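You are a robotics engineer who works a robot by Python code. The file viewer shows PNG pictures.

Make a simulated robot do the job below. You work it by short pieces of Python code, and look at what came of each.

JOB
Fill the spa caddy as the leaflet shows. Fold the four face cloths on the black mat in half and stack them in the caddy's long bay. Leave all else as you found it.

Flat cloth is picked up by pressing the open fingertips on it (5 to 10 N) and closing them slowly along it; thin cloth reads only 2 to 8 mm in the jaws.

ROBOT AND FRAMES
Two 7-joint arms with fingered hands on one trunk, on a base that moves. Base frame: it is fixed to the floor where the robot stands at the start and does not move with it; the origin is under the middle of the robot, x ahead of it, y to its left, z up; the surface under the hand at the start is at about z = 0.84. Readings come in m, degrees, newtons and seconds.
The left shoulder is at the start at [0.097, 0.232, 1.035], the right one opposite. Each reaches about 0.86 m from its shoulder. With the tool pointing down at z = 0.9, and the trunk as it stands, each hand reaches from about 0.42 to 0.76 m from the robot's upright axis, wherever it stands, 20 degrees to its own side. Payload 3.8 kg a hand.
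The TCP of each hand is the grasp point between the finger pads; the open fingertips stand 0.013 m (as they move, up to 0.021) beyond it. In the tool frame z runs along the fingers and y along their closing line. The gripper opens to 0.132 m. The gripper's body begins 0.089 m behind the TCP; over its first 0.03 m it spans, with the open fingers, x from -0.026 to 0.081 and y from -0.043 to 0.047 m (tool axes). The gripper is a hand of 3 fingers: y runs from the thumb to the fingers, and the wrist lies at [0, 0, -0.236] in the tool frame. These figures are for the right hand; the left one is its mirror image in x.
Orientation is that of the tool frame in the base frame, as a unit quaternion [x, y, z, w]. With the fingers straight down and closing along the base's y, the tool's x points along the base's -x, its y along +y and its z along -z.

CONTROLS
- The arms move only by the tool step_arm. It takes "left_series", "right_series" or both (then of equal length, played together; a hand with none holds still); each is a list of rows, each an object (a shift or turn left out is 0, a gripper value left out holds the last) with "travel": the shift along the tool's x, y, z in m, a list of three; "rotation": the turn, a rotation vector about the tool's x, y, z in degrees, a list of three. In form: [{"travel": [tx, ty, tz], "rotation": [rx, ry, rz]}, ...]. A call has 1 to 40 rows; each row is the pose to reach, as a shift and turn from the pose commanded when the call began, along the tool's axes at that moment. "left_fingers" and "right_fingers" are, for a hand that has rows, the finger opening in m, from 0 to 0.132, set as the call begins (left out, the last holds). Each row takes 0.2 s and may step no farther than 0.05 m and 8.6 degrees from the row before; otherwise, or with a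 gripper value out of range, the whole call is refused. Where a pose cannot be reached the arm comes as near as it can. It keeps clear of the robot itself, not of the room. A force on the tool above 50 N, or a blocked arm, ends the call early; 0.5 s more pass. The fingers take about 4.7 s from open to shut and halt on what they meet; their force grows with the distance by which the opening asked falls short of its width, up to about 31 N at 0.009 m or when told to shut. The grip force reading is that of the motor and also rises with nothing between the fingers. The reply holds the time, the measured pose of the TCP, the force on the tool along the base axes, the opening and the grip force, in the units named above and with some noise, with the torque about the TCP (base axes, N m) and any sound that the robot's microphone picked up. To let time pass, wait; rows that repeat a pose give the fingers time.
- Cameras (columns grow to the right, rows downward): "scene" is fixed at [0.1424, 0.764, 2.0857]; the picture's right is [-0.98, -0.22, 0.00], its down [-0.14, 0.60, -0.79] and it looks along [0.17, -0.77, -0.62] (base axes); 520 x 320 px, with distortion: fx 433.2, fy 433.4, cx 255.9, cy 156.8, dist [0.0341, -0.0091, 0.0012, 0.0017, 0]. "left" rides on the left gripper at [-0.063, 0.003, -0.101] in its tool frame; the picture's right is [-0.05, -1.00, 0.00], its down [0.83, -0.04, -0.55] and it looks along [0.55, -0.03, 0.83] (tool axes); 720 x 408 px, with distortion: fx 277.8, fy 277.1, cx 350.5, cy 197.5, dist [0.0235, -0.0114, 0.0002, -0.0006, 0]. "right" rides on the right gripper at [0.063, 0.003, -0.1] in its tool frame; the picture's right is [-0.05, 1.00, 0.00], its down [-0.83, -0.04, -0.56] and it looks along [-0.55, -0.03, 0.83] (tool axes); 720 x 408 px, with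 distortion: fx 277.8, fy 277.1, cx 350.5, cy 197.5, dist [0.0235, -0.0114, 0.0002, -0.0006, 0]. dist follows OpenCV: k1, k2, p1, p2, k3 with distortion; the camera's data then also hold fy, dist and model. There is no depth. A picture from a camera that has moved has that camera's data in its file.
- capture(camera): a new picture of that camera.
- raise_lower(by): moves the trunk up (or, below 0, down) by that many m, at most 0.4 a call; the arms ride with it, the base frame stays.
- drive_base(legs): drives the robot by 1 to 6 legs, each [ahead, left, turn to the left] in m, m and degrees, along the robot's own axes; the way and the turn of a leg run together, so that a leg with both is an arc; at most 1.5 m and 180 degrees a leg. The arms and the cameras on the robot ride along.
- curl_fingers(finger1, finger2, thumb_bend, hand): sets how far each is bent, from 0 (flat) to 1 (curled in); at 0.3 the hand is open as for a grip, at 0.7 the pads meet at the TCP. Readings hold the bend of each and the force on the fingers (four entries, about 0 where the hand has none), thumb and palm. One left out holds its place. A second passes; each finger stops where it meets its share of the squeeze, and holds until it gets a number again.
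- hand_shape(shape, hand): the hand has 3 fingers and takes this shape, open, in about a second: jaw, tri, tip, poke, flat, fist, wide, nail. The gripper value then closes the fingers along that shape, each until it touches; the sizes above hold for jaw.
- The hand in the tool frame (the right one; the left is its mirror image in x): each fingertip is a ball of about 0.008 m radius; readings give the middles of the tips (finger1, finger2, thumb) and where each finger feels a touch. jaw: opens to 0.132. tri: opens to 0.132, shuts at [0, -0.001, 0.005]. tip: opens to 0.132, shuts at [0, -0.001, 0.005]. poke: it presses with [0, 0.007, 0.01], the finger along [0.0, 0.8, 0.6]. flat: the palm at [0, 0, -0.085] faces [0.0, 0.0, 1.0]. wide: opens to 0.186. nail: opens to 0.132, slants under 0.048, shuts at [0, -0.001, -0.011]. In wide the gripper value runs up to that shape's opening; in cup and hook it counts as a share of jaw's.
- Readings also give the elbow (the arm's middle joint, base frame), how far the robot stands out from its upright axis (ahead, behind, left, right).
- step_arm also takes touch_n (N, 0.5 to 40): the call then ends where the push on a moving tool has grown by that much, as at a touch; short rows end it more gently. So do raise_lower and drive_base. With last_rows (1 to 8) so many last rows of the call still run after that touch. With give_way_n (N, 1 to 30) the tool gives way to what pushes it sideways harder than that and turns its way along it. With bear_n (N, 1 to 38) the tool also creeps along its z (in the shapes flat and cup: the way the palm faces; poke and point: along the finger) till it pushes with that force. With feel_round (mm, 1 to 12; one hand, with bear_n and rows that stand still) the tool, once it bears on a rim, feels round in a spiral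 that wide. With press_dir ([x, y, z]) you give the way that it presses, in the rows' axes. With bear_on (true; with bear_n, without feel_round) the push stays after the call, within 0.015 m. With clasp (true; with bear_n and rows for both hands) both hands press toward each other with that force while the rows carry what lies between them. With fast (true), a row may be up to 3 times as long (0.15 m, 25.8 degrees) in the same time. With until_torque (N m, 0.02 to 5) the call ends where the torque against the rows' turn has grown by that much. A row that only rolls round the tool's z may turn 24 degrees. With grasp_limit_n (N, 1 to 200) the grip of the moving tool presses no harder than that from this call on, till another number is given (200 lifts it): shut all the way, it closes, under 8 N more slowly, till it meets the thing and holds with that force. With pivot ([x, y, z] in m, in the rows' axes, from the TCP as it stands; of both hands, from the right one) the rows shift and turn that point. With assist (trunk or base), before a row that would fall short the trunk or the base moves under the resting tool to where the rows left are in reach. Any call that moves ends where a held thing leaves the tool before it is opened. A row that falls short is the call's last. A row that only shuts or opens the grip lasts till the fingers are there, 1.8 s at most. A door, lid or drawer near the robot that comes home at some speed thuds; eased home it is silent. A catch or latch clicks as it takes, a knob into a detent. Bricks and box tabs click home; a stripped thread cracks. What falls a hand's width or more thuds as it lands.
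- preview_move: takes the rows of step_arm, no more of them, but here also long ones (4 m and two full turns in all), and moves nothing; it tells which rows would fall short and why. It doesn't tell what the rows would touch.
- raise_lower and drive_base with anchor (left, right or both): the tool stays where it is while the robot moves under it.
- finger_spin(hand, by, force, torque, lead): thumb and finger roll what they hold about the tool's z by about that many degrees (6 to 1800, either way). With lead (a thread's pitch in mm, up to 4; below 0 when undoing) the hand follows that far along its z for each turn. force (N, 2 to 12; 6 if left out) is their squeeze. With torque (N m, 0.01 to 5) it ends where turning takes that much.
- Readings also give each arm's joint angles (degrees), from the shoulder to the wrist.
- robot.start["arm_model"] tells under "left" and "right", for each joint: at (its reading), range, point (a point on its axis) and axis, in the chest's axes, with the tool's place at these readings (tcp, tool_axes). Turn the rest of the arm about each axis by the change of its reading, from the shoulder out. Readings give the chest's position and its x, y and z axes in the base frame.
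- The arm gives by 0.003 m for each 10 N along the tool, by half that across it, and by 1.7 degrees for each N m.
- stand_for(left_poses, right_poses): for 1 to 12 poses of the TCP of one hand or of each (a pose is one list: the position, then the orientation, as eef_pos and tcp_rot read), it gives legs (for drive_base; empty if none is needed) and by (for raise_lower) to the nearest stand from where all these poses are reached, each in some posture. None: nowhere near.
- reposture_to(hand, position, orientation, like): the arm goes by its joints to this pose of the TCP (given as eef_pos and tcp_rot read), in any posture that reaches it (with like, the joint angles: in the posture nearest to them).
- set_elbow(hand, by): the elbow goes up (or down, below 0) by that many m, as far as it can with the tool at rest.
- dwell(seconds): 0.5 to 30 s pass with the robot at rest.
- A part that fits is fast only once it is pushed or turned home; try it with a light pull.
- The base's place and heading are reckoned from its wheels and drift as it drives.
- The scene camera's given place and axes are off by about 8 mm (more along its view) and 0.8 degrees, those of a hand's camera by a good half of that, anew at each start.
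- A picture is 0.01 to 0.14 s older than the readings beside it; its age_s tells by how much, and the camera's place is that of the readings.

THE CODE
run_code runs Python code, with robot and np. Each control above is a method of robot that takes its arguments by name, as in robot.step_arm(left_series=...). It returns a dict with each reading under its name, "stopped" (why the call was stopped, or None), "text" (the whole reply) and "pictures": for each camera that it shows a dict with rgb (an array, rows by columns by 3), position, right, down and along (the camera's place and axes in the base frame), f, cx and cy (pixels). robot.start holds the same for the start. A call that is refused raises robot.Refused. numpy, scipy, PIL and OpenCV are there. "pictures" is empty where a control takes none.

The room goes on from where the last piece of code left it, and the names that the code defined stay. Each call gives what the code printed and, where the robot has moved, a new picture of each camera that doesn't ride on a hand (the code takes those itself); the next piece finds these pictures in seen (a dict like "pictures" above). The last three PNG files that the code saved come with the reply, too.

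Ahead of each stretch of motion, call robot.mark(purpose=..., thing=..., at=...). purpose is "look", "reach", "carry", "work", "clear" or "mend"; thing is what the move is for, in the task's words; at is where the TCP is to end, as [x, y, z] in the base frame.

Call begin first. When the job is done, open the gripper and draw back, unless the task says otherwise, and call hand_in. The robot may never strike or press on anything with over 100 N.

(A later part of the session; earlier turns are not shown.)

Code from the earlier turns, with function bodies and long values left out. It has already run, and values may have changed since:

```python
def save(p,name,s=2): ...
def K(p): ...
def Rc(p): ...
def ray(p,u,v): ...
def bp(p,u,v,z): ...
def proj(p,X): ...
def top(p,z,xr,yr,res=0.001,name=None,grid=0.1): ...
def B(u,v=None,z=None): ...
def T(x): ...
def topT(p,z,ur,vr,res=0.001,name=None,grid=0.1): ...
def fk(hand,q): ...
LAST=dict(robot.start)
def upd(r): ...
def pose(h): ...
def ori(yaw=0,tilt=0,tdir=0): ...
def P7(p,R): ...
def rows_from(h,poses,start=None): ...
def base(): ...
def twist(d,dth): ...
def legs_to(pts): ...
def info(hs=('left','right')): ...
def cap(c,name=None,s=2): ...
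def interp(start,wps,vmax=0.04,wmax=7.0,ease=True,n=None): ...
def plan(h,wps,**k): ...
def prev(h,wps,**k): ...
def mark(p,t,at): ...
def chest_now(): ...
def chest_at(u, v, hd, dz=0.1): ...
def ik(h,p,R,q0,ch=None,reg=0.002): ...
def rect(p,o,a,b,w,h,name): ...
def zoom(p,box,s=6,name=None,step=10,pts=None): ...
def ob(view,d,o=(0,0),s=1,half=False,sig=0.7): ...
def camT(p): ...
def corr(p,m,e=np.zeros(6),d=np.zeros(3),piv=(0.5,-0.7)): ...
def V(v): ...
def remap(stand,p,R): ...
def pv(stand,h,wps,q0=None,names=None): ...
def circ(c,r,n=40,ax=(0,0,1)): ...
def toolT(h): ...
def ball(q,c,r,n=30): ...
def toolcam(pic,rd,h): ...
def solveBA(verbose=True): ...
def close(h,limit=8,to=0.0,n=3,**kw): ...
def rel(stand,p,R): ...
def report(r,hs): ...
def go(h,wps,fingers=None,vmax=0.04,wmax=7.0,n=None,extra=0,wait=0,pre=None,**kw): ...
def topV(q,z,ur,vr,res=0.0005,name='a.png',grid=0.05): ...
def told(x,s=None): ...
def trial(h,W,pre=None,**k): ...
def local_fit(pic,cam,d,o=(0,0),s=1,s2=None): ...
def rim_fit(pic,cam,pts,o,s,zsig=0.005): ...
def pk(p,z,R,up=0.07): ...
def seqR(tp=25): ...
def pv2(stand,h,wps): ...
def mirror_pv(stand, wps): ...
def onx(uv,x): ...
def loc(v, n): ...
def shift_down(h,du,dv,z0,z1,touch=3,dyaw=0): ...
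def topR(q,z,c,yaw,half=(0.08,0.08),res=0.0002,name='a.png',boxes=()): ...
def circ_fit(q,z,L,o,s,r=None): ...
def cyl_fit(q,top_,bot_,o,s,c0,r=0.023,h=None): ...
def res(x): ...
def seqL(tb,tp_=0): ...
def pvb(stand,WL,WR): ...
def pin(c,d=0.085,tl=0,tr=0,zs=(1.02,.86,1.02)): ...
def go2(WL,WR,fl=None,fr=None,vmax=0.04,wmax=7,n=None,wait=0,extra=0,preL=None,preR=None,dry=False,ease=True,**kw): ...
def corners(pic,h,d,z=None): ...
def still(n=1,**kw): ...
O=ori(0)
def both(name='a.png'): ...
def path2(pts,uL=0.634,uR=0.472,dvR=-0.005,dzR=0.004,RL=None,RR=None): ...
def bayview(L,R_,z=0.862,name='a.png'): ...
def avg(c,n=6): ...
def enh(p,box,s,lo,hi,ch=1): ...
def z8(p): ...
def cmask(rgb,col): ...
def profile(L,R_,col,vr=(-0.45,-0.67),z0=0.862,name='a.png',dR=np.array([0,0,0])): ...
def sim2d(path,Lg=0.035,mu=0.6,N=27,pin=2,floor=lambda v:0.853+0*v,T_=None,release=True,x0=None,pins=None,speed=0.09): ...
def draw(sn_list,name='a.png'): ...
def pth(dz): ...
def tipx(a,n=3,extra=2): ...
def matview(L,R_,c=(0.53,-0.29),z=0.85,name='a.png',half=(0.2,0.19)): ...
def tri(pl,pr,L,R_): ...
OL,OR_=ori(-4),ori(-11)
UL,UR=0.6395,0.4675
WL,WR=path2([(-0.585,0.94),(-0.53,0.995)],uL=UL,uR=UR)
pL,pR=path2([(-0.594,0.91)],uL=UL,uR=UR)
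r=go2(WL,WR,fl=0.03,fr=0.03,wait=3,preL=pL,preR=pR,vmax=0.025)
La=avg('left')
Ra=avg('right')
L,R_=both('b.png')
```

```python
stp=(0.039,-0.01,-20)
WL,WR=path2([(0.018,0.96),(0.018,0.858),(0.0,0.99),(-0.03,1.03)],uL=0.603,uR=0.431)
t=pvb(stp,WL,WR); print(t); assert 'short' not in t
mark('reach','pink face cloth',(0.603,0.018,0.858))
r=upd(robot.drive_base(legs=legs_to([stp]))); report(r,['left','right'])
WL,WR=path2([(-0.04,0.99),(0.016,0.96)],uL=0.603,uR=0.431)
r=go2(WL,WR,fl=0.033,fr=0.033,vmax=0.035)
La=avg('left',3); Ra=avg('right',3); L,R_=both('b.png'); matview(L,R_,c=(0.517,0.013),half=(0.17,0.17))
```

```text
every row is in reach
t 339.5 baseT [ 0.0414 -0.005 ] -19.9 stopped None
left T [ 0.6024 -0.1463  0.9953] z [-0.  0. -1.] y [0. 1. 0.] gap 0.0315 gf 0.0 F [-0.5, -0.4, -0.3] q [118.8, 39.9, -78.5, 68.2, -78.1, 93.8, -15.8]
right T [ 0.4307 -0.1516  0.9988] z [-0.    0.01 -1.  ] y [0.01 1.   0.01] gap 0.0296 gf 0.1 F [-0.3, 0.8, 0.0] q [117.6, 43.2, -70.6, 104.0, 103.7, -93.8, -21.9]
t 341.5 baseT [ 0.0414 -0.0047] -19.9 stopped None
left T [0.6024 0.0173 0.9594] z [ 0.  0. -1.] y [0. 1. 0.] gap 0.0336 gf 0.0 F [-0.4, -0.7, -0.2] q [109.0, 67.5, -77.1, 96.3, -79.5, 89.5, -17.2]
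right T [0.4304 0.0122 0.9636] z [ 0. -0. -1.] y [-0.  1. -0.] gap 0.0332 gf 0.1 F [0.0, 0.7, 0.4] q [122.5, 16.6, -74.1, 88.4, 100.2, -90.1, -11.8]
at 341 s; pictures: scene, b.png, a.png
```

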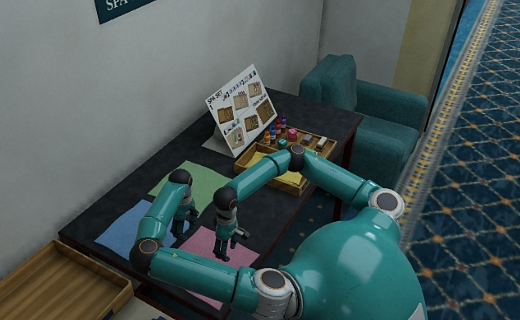

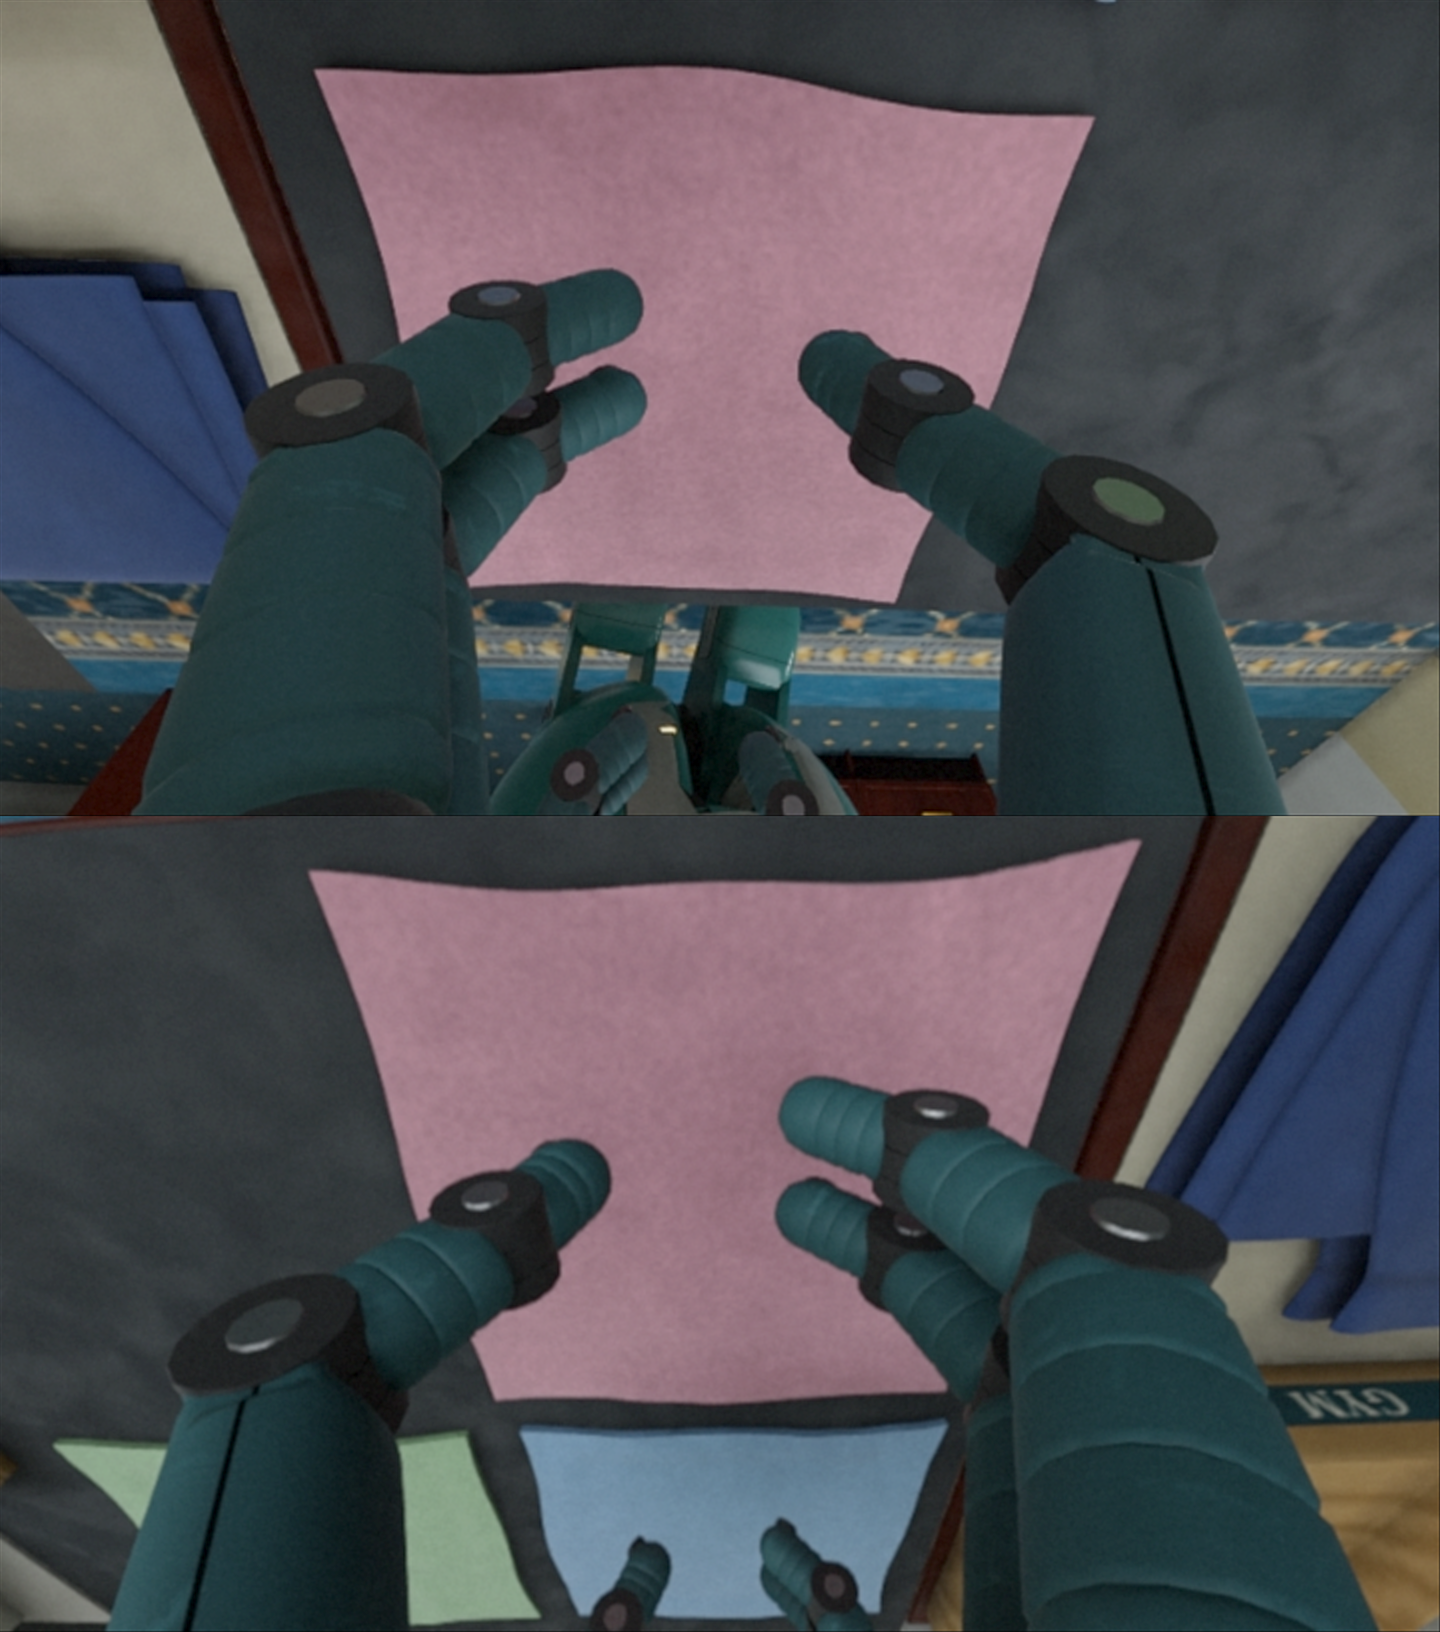

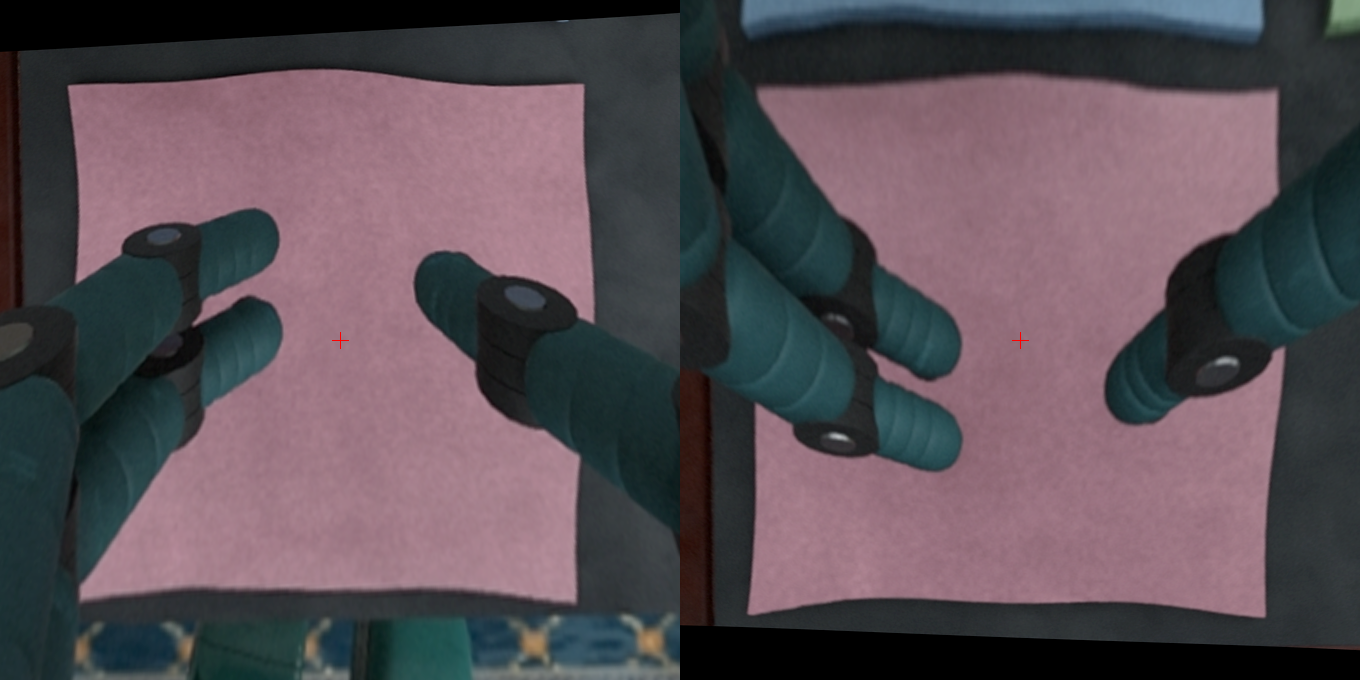

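```python
def pick(name,pl,pr,RL=O,RR=O,zl=0.866,zr=0.870):
    mark('reach',name,(pl[0],pl[1],0.858))
    go2([((pl[0],pl[1],0.90),RL),((pl[0],pl[1],zl),RL)],[((pr[0],pr[1],0.904),RR),((pr[0],pr[1],zr),RR)],fl=0.033,fr=0.033,vmax=0.02)
    mark('work',name,(pl[0],pl[1],0.858))
    r=still(5,bear_n=7); print(r['left_wrist_torque'],r['right_wrist_torque'])
    r=still(8,left_fingers=0.0,right_fingers=0.0,bear_n=7,grasp_limit_n=22); print(r['left_fingertips'],r['right_fingertips'])
    return both('a.png')
L1,R1=pick('pink face cloth',(0.607,0.0255),(0.431,0.0255))
mark('work','pink face cloth',(0.607,-0.015,1.03))
r=go2([((0.607,0.025,0.90),O),((0.607,0.02,0.985),O),((0.607,-0.015,1.03),O)],[((0.432,0.025,0.904),O),((0.433,0.018,0.989),O),((0.433,-0.019,1.034),O)],vmax=0.022)
L,R_=both('b.png')
if min(LAST['left_finger_gap'],LAST['right_finger_gap'])>0.003:
    mark('carry','pink face cloth',(0.6405,-0.40,1.03))
    r=upd(robot.drive_base(legs=legs_to([(0.073,-0.384,-20)]))); report(r,['left','right'])
    L,R_=both('b.png'); bayview(L,R_,z=0.89,name='c.png')
```

```text
t 343.3 baseT [ 0.0414 -0.0047] -19.9 stopped None
left T [0.6074 0.0245 0.867 ] z [ 0.   -0.01 -1.  ] y [-0.    1.   -0.01] gap 0.0336 gf 0.0 F [-0.5, -0.3, -0.3] q [100.9, 66.2, -81.2, 96.6, -85.8, 79.4, -17.7]
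right T [0.4315 0.0251 0.8707] z [ 0. -0. -1.] y [-0.  1. -0.] gap 0.0332 gf 0.1 F [-0.4, 1.1, 0.0] q [115.7, 11.7, -81.2, 86.9, 92.6, -82.8, -10.8]
t 344.8 baseT [ 0.0414 -0.0047] -19.9 stopped None
left T [0.6078 0.025  0.8576] z [ 0. -0. -1.] y [-0.  1. -0.] gap 0.034 gf 0.0 F [-0.5, 0.6, 8.4] q [100.0, 65.7, -81.5, 96.3, -86.7, 78.6, -17.6]
right T [0.4315 0.0259 0.8607] z [ 0.  0. -1.] y [-0.  1.  0.] gap 0.0336 gf 0.0 F [0.8, 0.2, 6.9] q [114.6, 11.4, -81.9, 86.7, 91.6, -81.9, -10.8]
[0.22, -0.15, 0.0] [0.01, -0.05, -0.02]
t 348.7 baseT [ 0.0414 -0.0047] -19.9 stopped None
left T [0.6073 0.0248 0.8567] z [ 0.   -0.01 -1.  ] y [-0.    1.   -0.01] gap 0.0095 gf 21.8 F [-0.3, 0.5, 7.3] q [99.9, 65.7, -81.5, 96.4, -86.7, 78.5, -17.6]
right T [0.4312 0.0263 0.8597] z [ 0.  0. -1.] y [-0.  1.  0.] gap 0.0025 gf 22.0 F [-0.3, 1.6, 6.7] q [114.5, 11.4, -81.9, 86.8, 91.4, -81.8, -10.8]
[[-0.0127, 0.0151, 0.0033], [0.013, 0.012, 0.0046], [0.0001, -0.0025, 0.0005]] [[0.0121, 0.01, 0.0018], [-0.0114, 0.0149, 0.0047], [0.0001, 0.0055, -0.001]]
t 351.4 baseT [ 0.0414 -0.0047] -19.9 stopped None
left T [ 0.6076 -0.0152  1.0263] z [-0.  0. -1.] y [0. 1. 0.] gap 0.0042 gf 21.8 F [-0.4, -0.3, -0.9] q [116.9, 62.0, -75.9, 87.3, -75.4, 96.8, -18.0]
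right T [ 0.4336 -0.02    1.0309] z [-0. -0. -1.] y [ 0.  1. -0.] gap 0.0019 gf 22.0 F [-0.3, 0.5, -0.2] q [125.9, 22.4, -68.4, 88.4, 105.0, -96.9, -14.4]
at 352 s; pictures: scene, a.png, b.png
```

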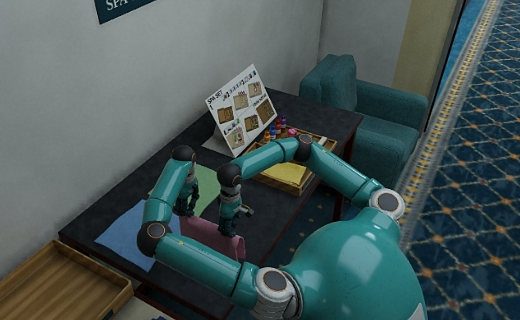

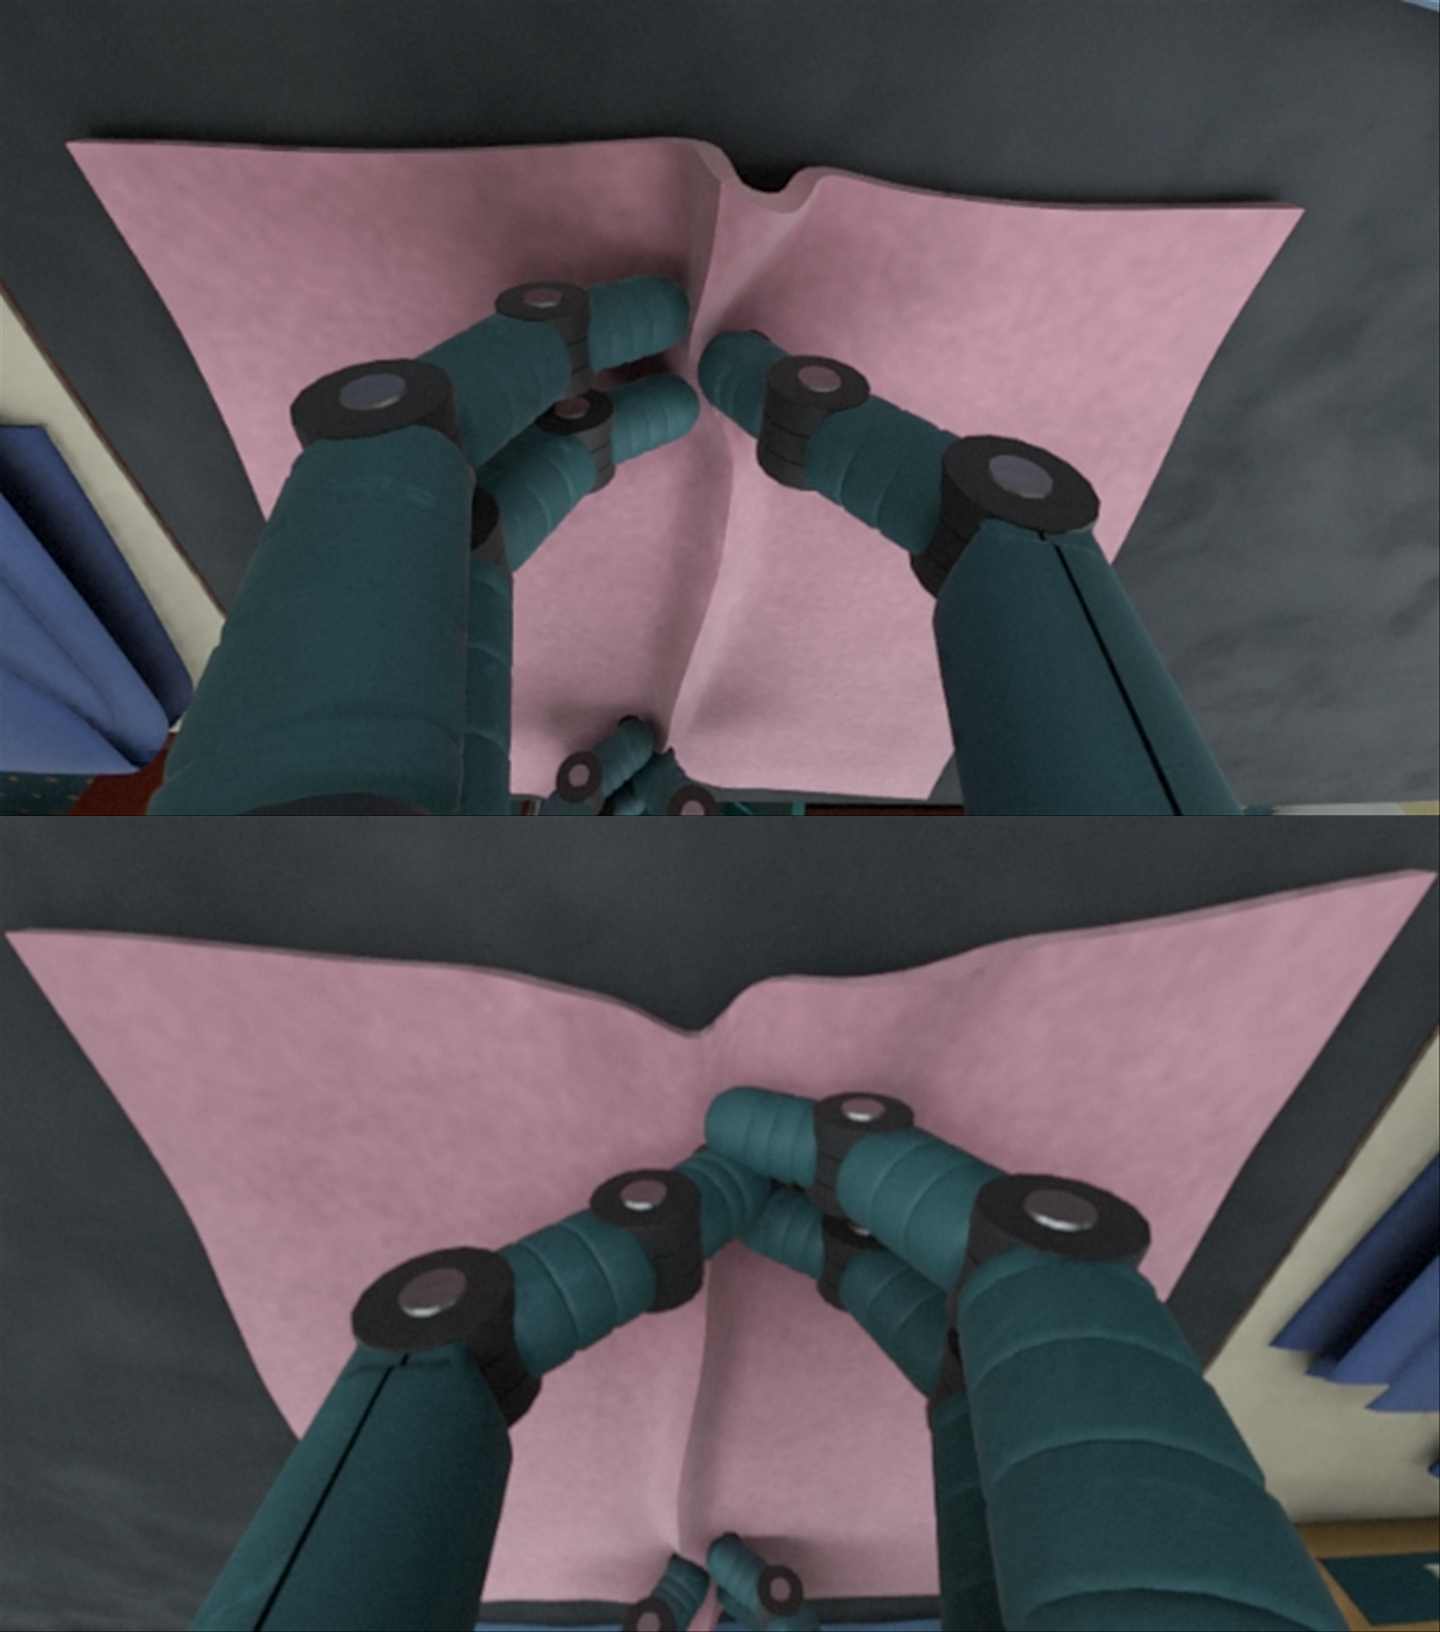

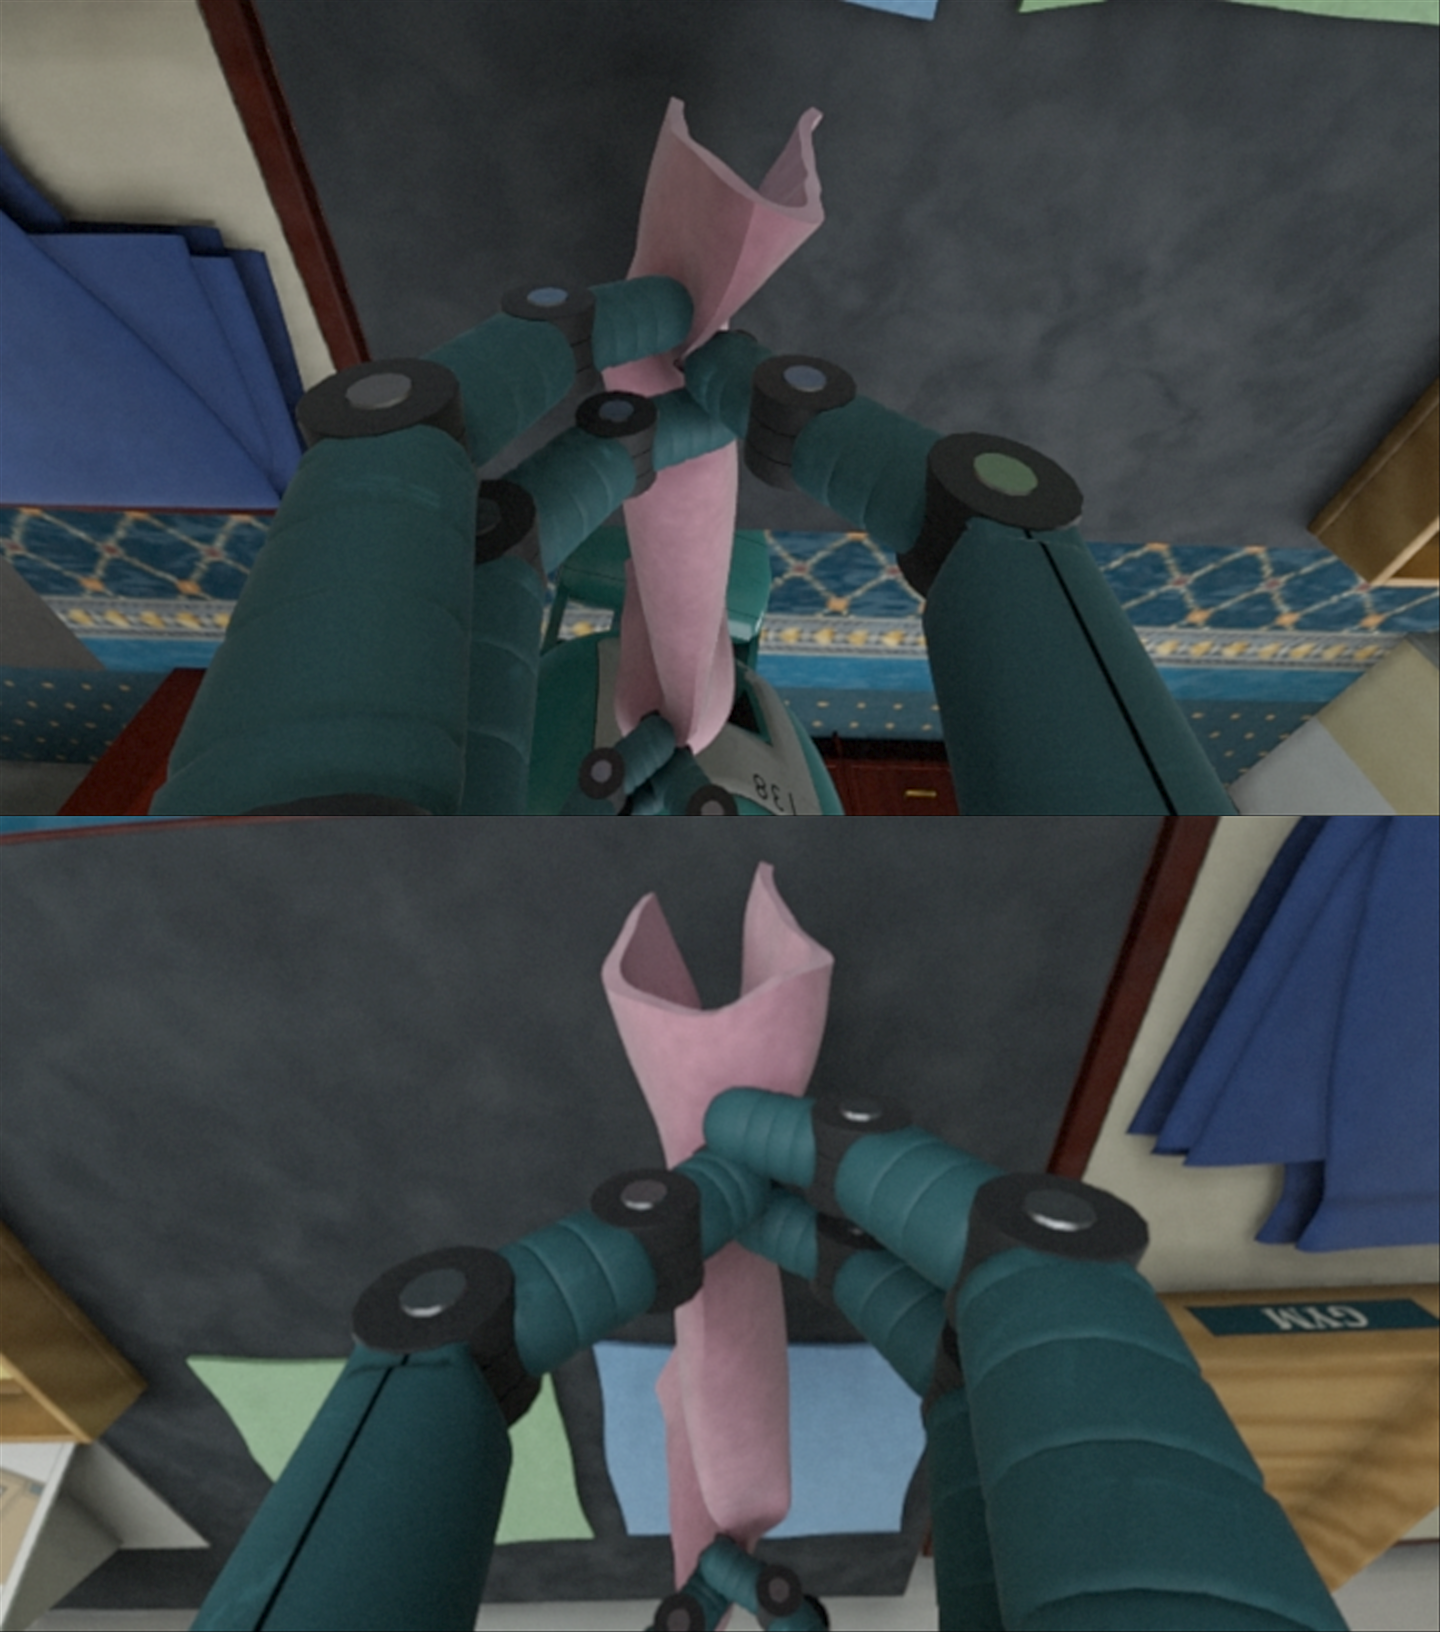

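```python
mark('carry','pink face cloth',(0.6405,-0.40,1.03))
r=upd(robot.drive_base(legs=legs_to([(0.073,-0.384,-20)]))); report(r,['left','right'])
L,R_=both('b.png'); bayview(L,R_,z=0.89,name='c.png')
```

```text
t 356.0 baseT [ 0.0696 -0.3987] -19.5 stopped None
left T [ 0.6403 -0.4076  1.0266] z [-0.  0. -1.] y [-0.  1.  0.] gap 0.0042 gf 21.6 F [-0.9, -0.4, -0.7] q [116.9, 62.0, -75.8, 87.3, -75.4, 96.8, -18.0]
right T [ 0.4664 -0.4128  1.0308] z [-0. -0. -1.] y [-0.  1. -0.] gap 0.0019 gf 22.2 F [-0.5, 0.6, 0.2] q [125.9, 22.4, -68.4, 88.4, 105.0, -96.9, -14.4]
at 357 s; pictures: scene, b.png, c.png
```

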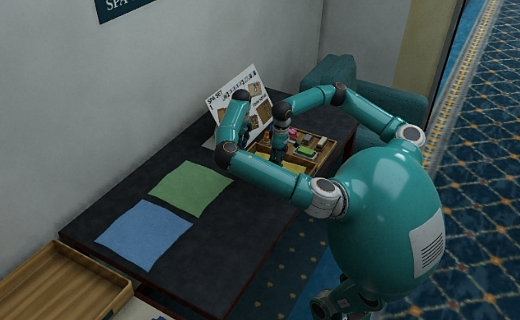

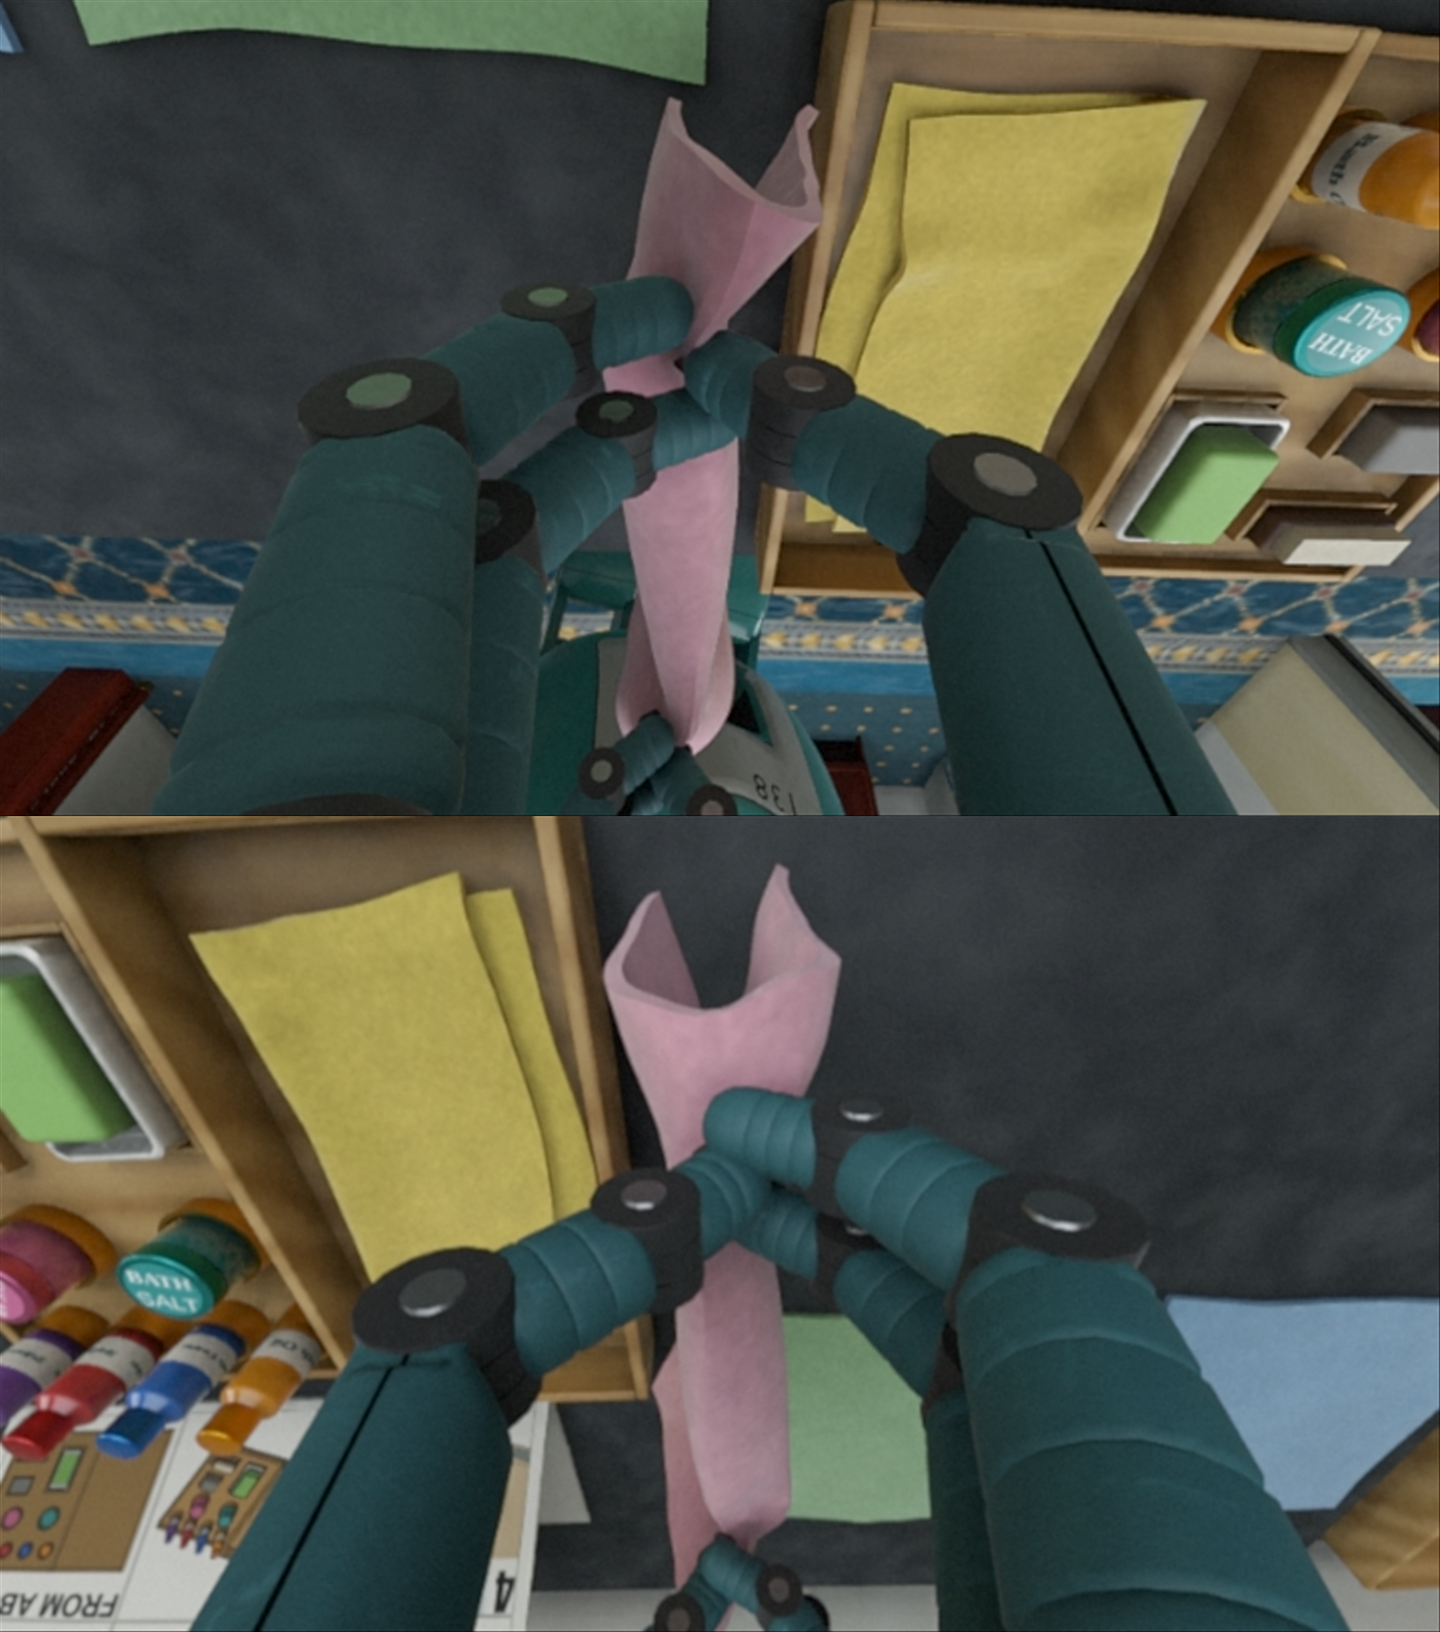

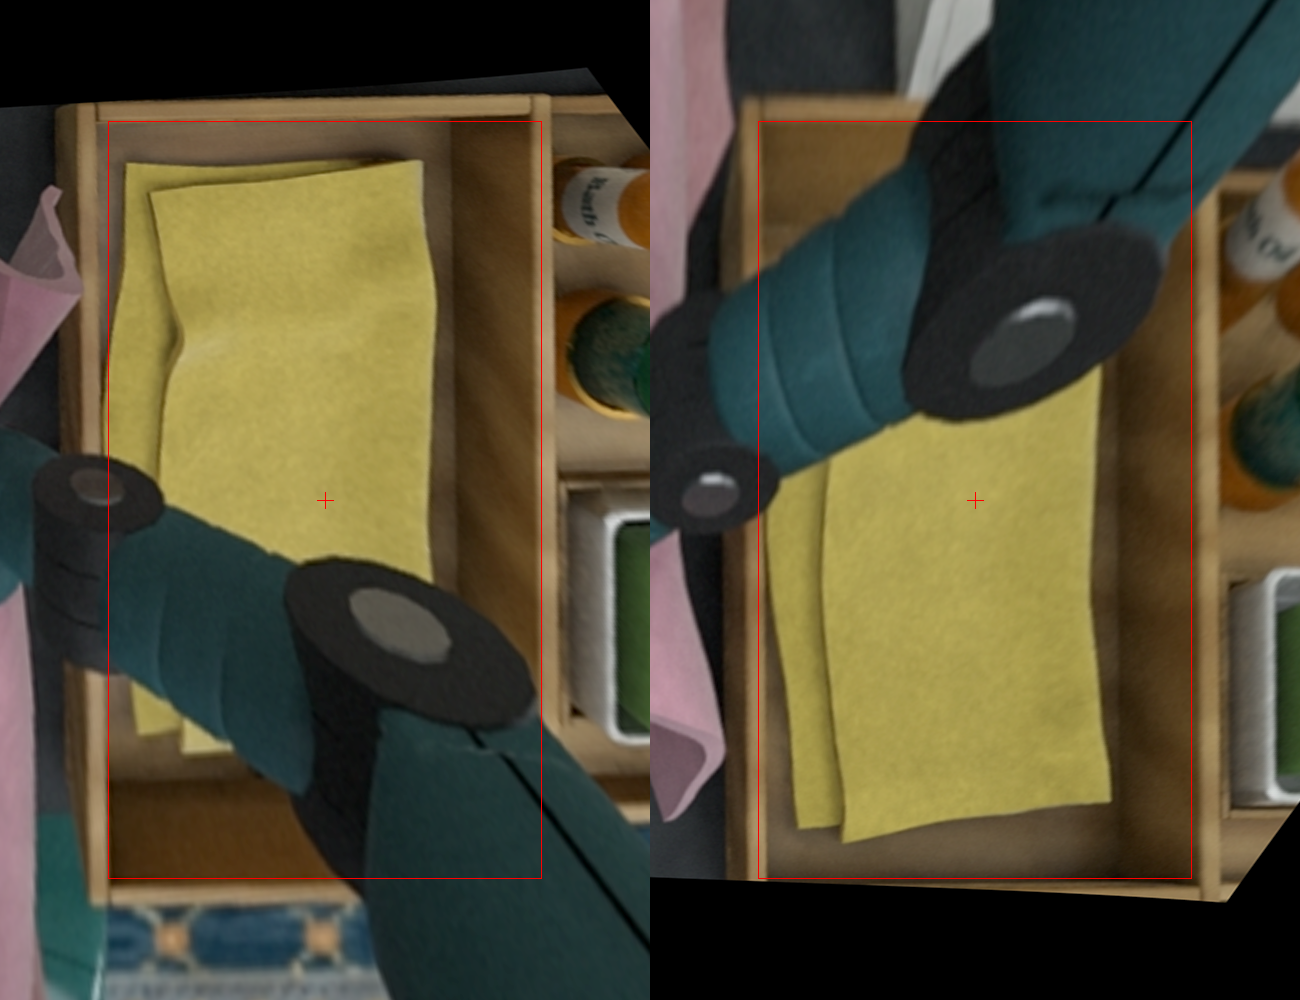

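```python
UL,UR=0.6405,0.4665
mark('carry','pink face cloth',(UL,-0.59,0.90))
WL,WR=path2([(-0.44,0.992),(-0.50,0.957),(-0.568,0.925)],uL=UL,uR=UR)
r=go2(WL,WR,vmax=0.016)
L,R_=both('b.png'); bayview(L,R_,z=0.868)
```

```text
t 360.2 baseT [ 0.0697 -0.399 ] -19.5 stopped None
left T [ 0.6409 -0.5686  0.9255] z [ 0.  0. -1.] y [-0.  1.  0.] gap 0.0042 gf 21.6 F [-0.7, -0.2, -0.7] q [113.6, 33.0, -79.6, 62.2, -82.7, 88.6, -16.7]
right T [ 0.4665 -0.5738  0.9287] z [-0. -0. -1.] y [-0.  1. -0.] gap 0.0019 gf 22.1 F [-0.2, 0.8, 0.1] q [109.3, 45.5, -73.2, 107.3, 95.5, -90.2, -23.9]
at 360 s; pictures: scene, b.png, a.png
```

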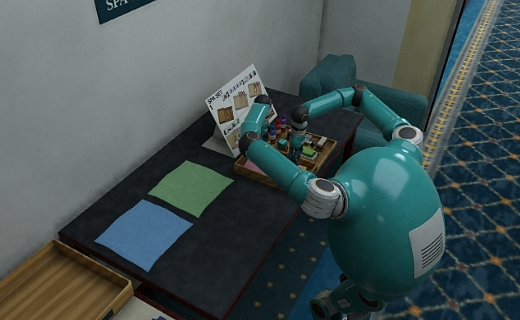

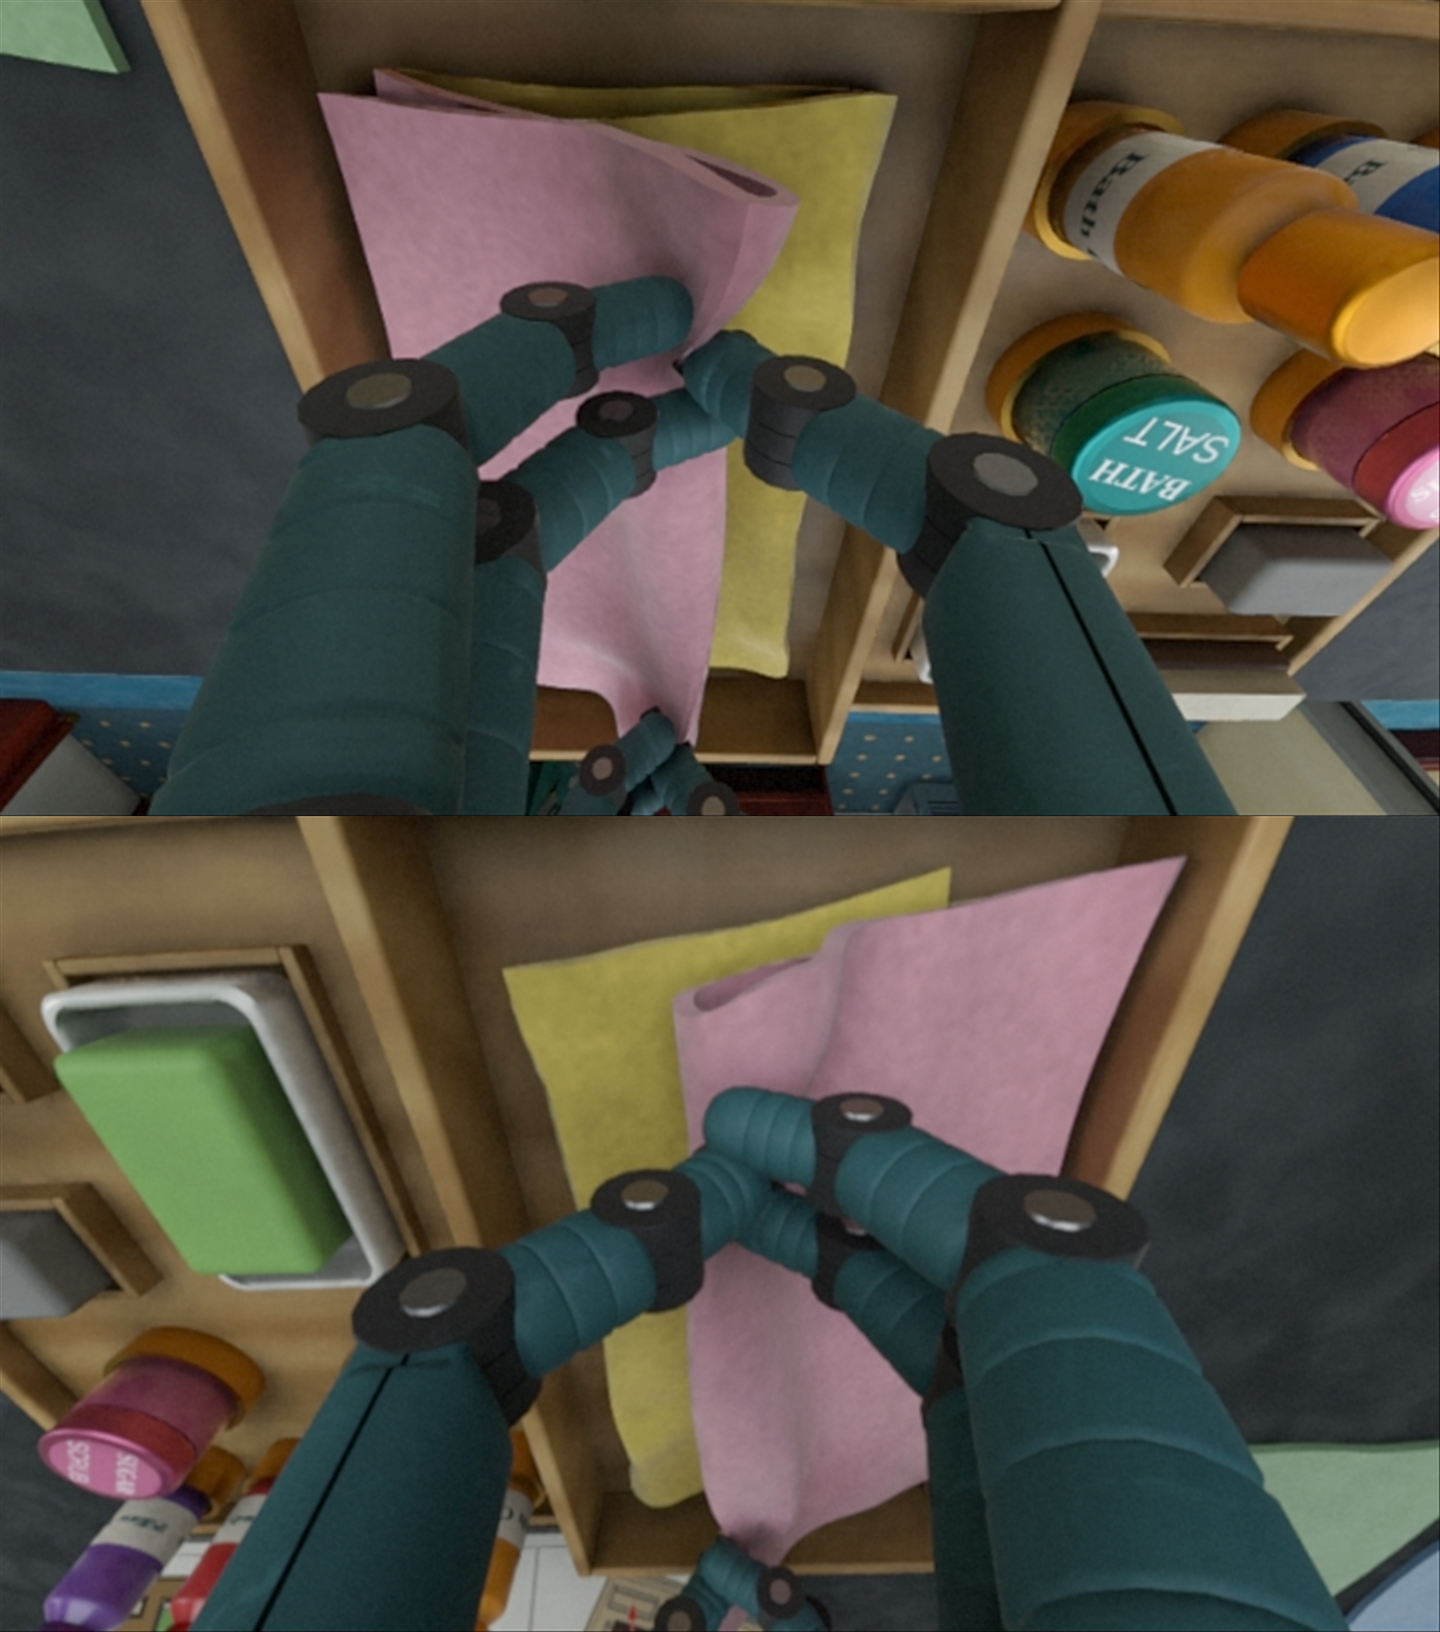

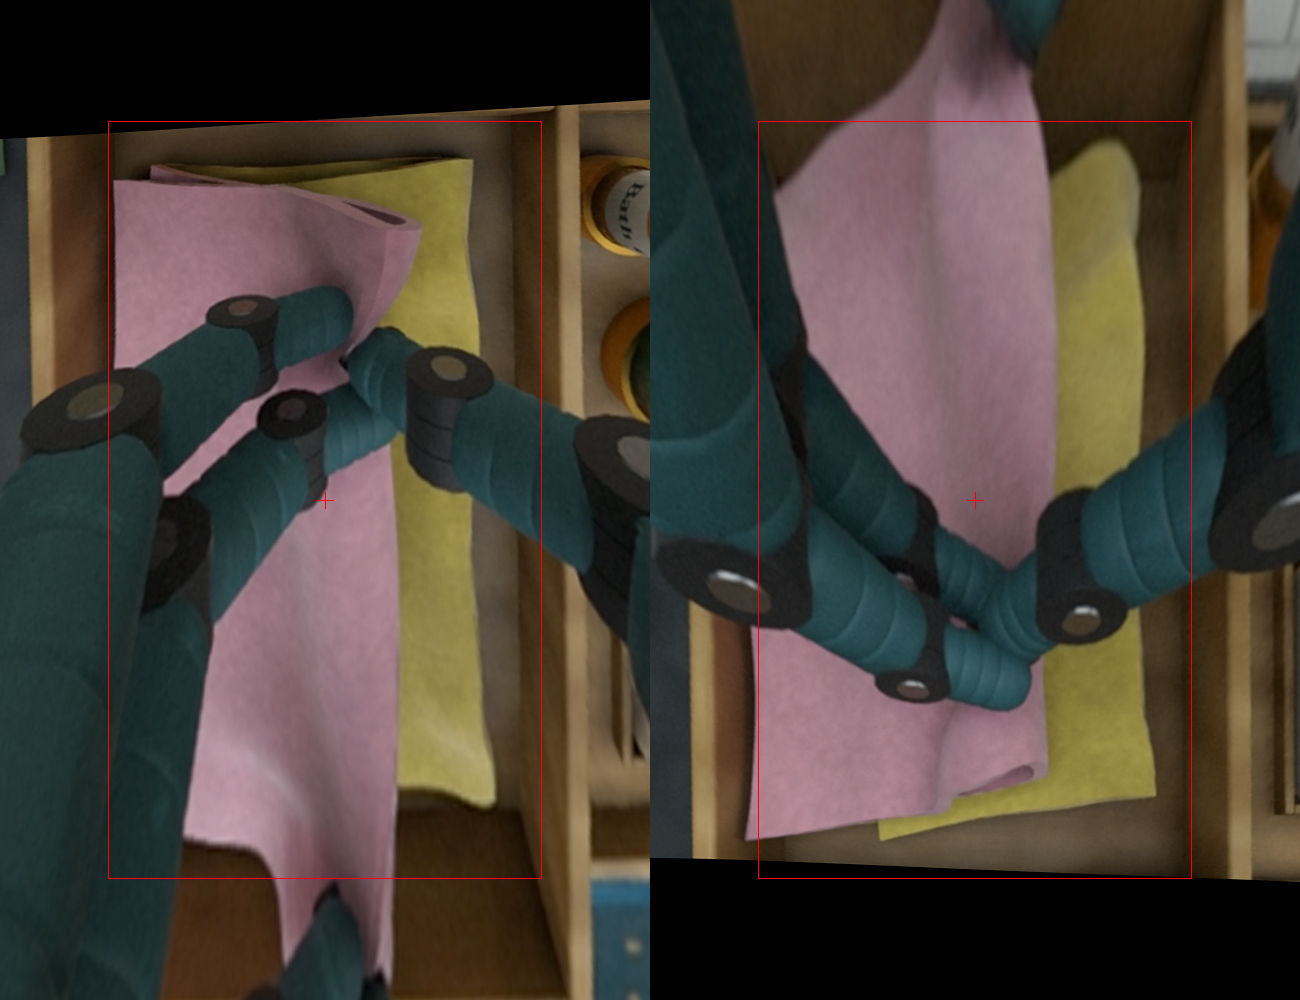

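```python
WL,WR=path2([(-0.588,0.912),(-0.603,0.899)],uL=0.639,uR=0.4655)
r=go2(WL,WR,vmax=0.012)
La=avg('left',3); Ra=avg('right',3); L,R_=both('b.png'); bayview(L,R_,z=0.868)
```

```text
t 361.9 baseT [ 0.0697 -0.399 ] -19.5 stopped None
left T [ 0.6386 -0.6021  0.8984] z [ 0.  0. -1.] y [0.01 1.   0.  ] gap 0.0042 gf 21.9 F [-0.5, -0.2, -0.6] q [112.8, 25.2, -80.4, 52.6, -83.9, 86.9, -19.5]
right T [ 0.4657 -0.6079  0.9032] z [ 0.    0.01 -1.  ] y [-0.    1.    0.01] gap 0.0019 gf 22.1 F [0.0, 0.7, 0.4] q [105.0, 50.3, -73.8, 109.1, 92.8, -87.7, -27.9]
at 362 s; pictures: scene, b.png, a.png
```

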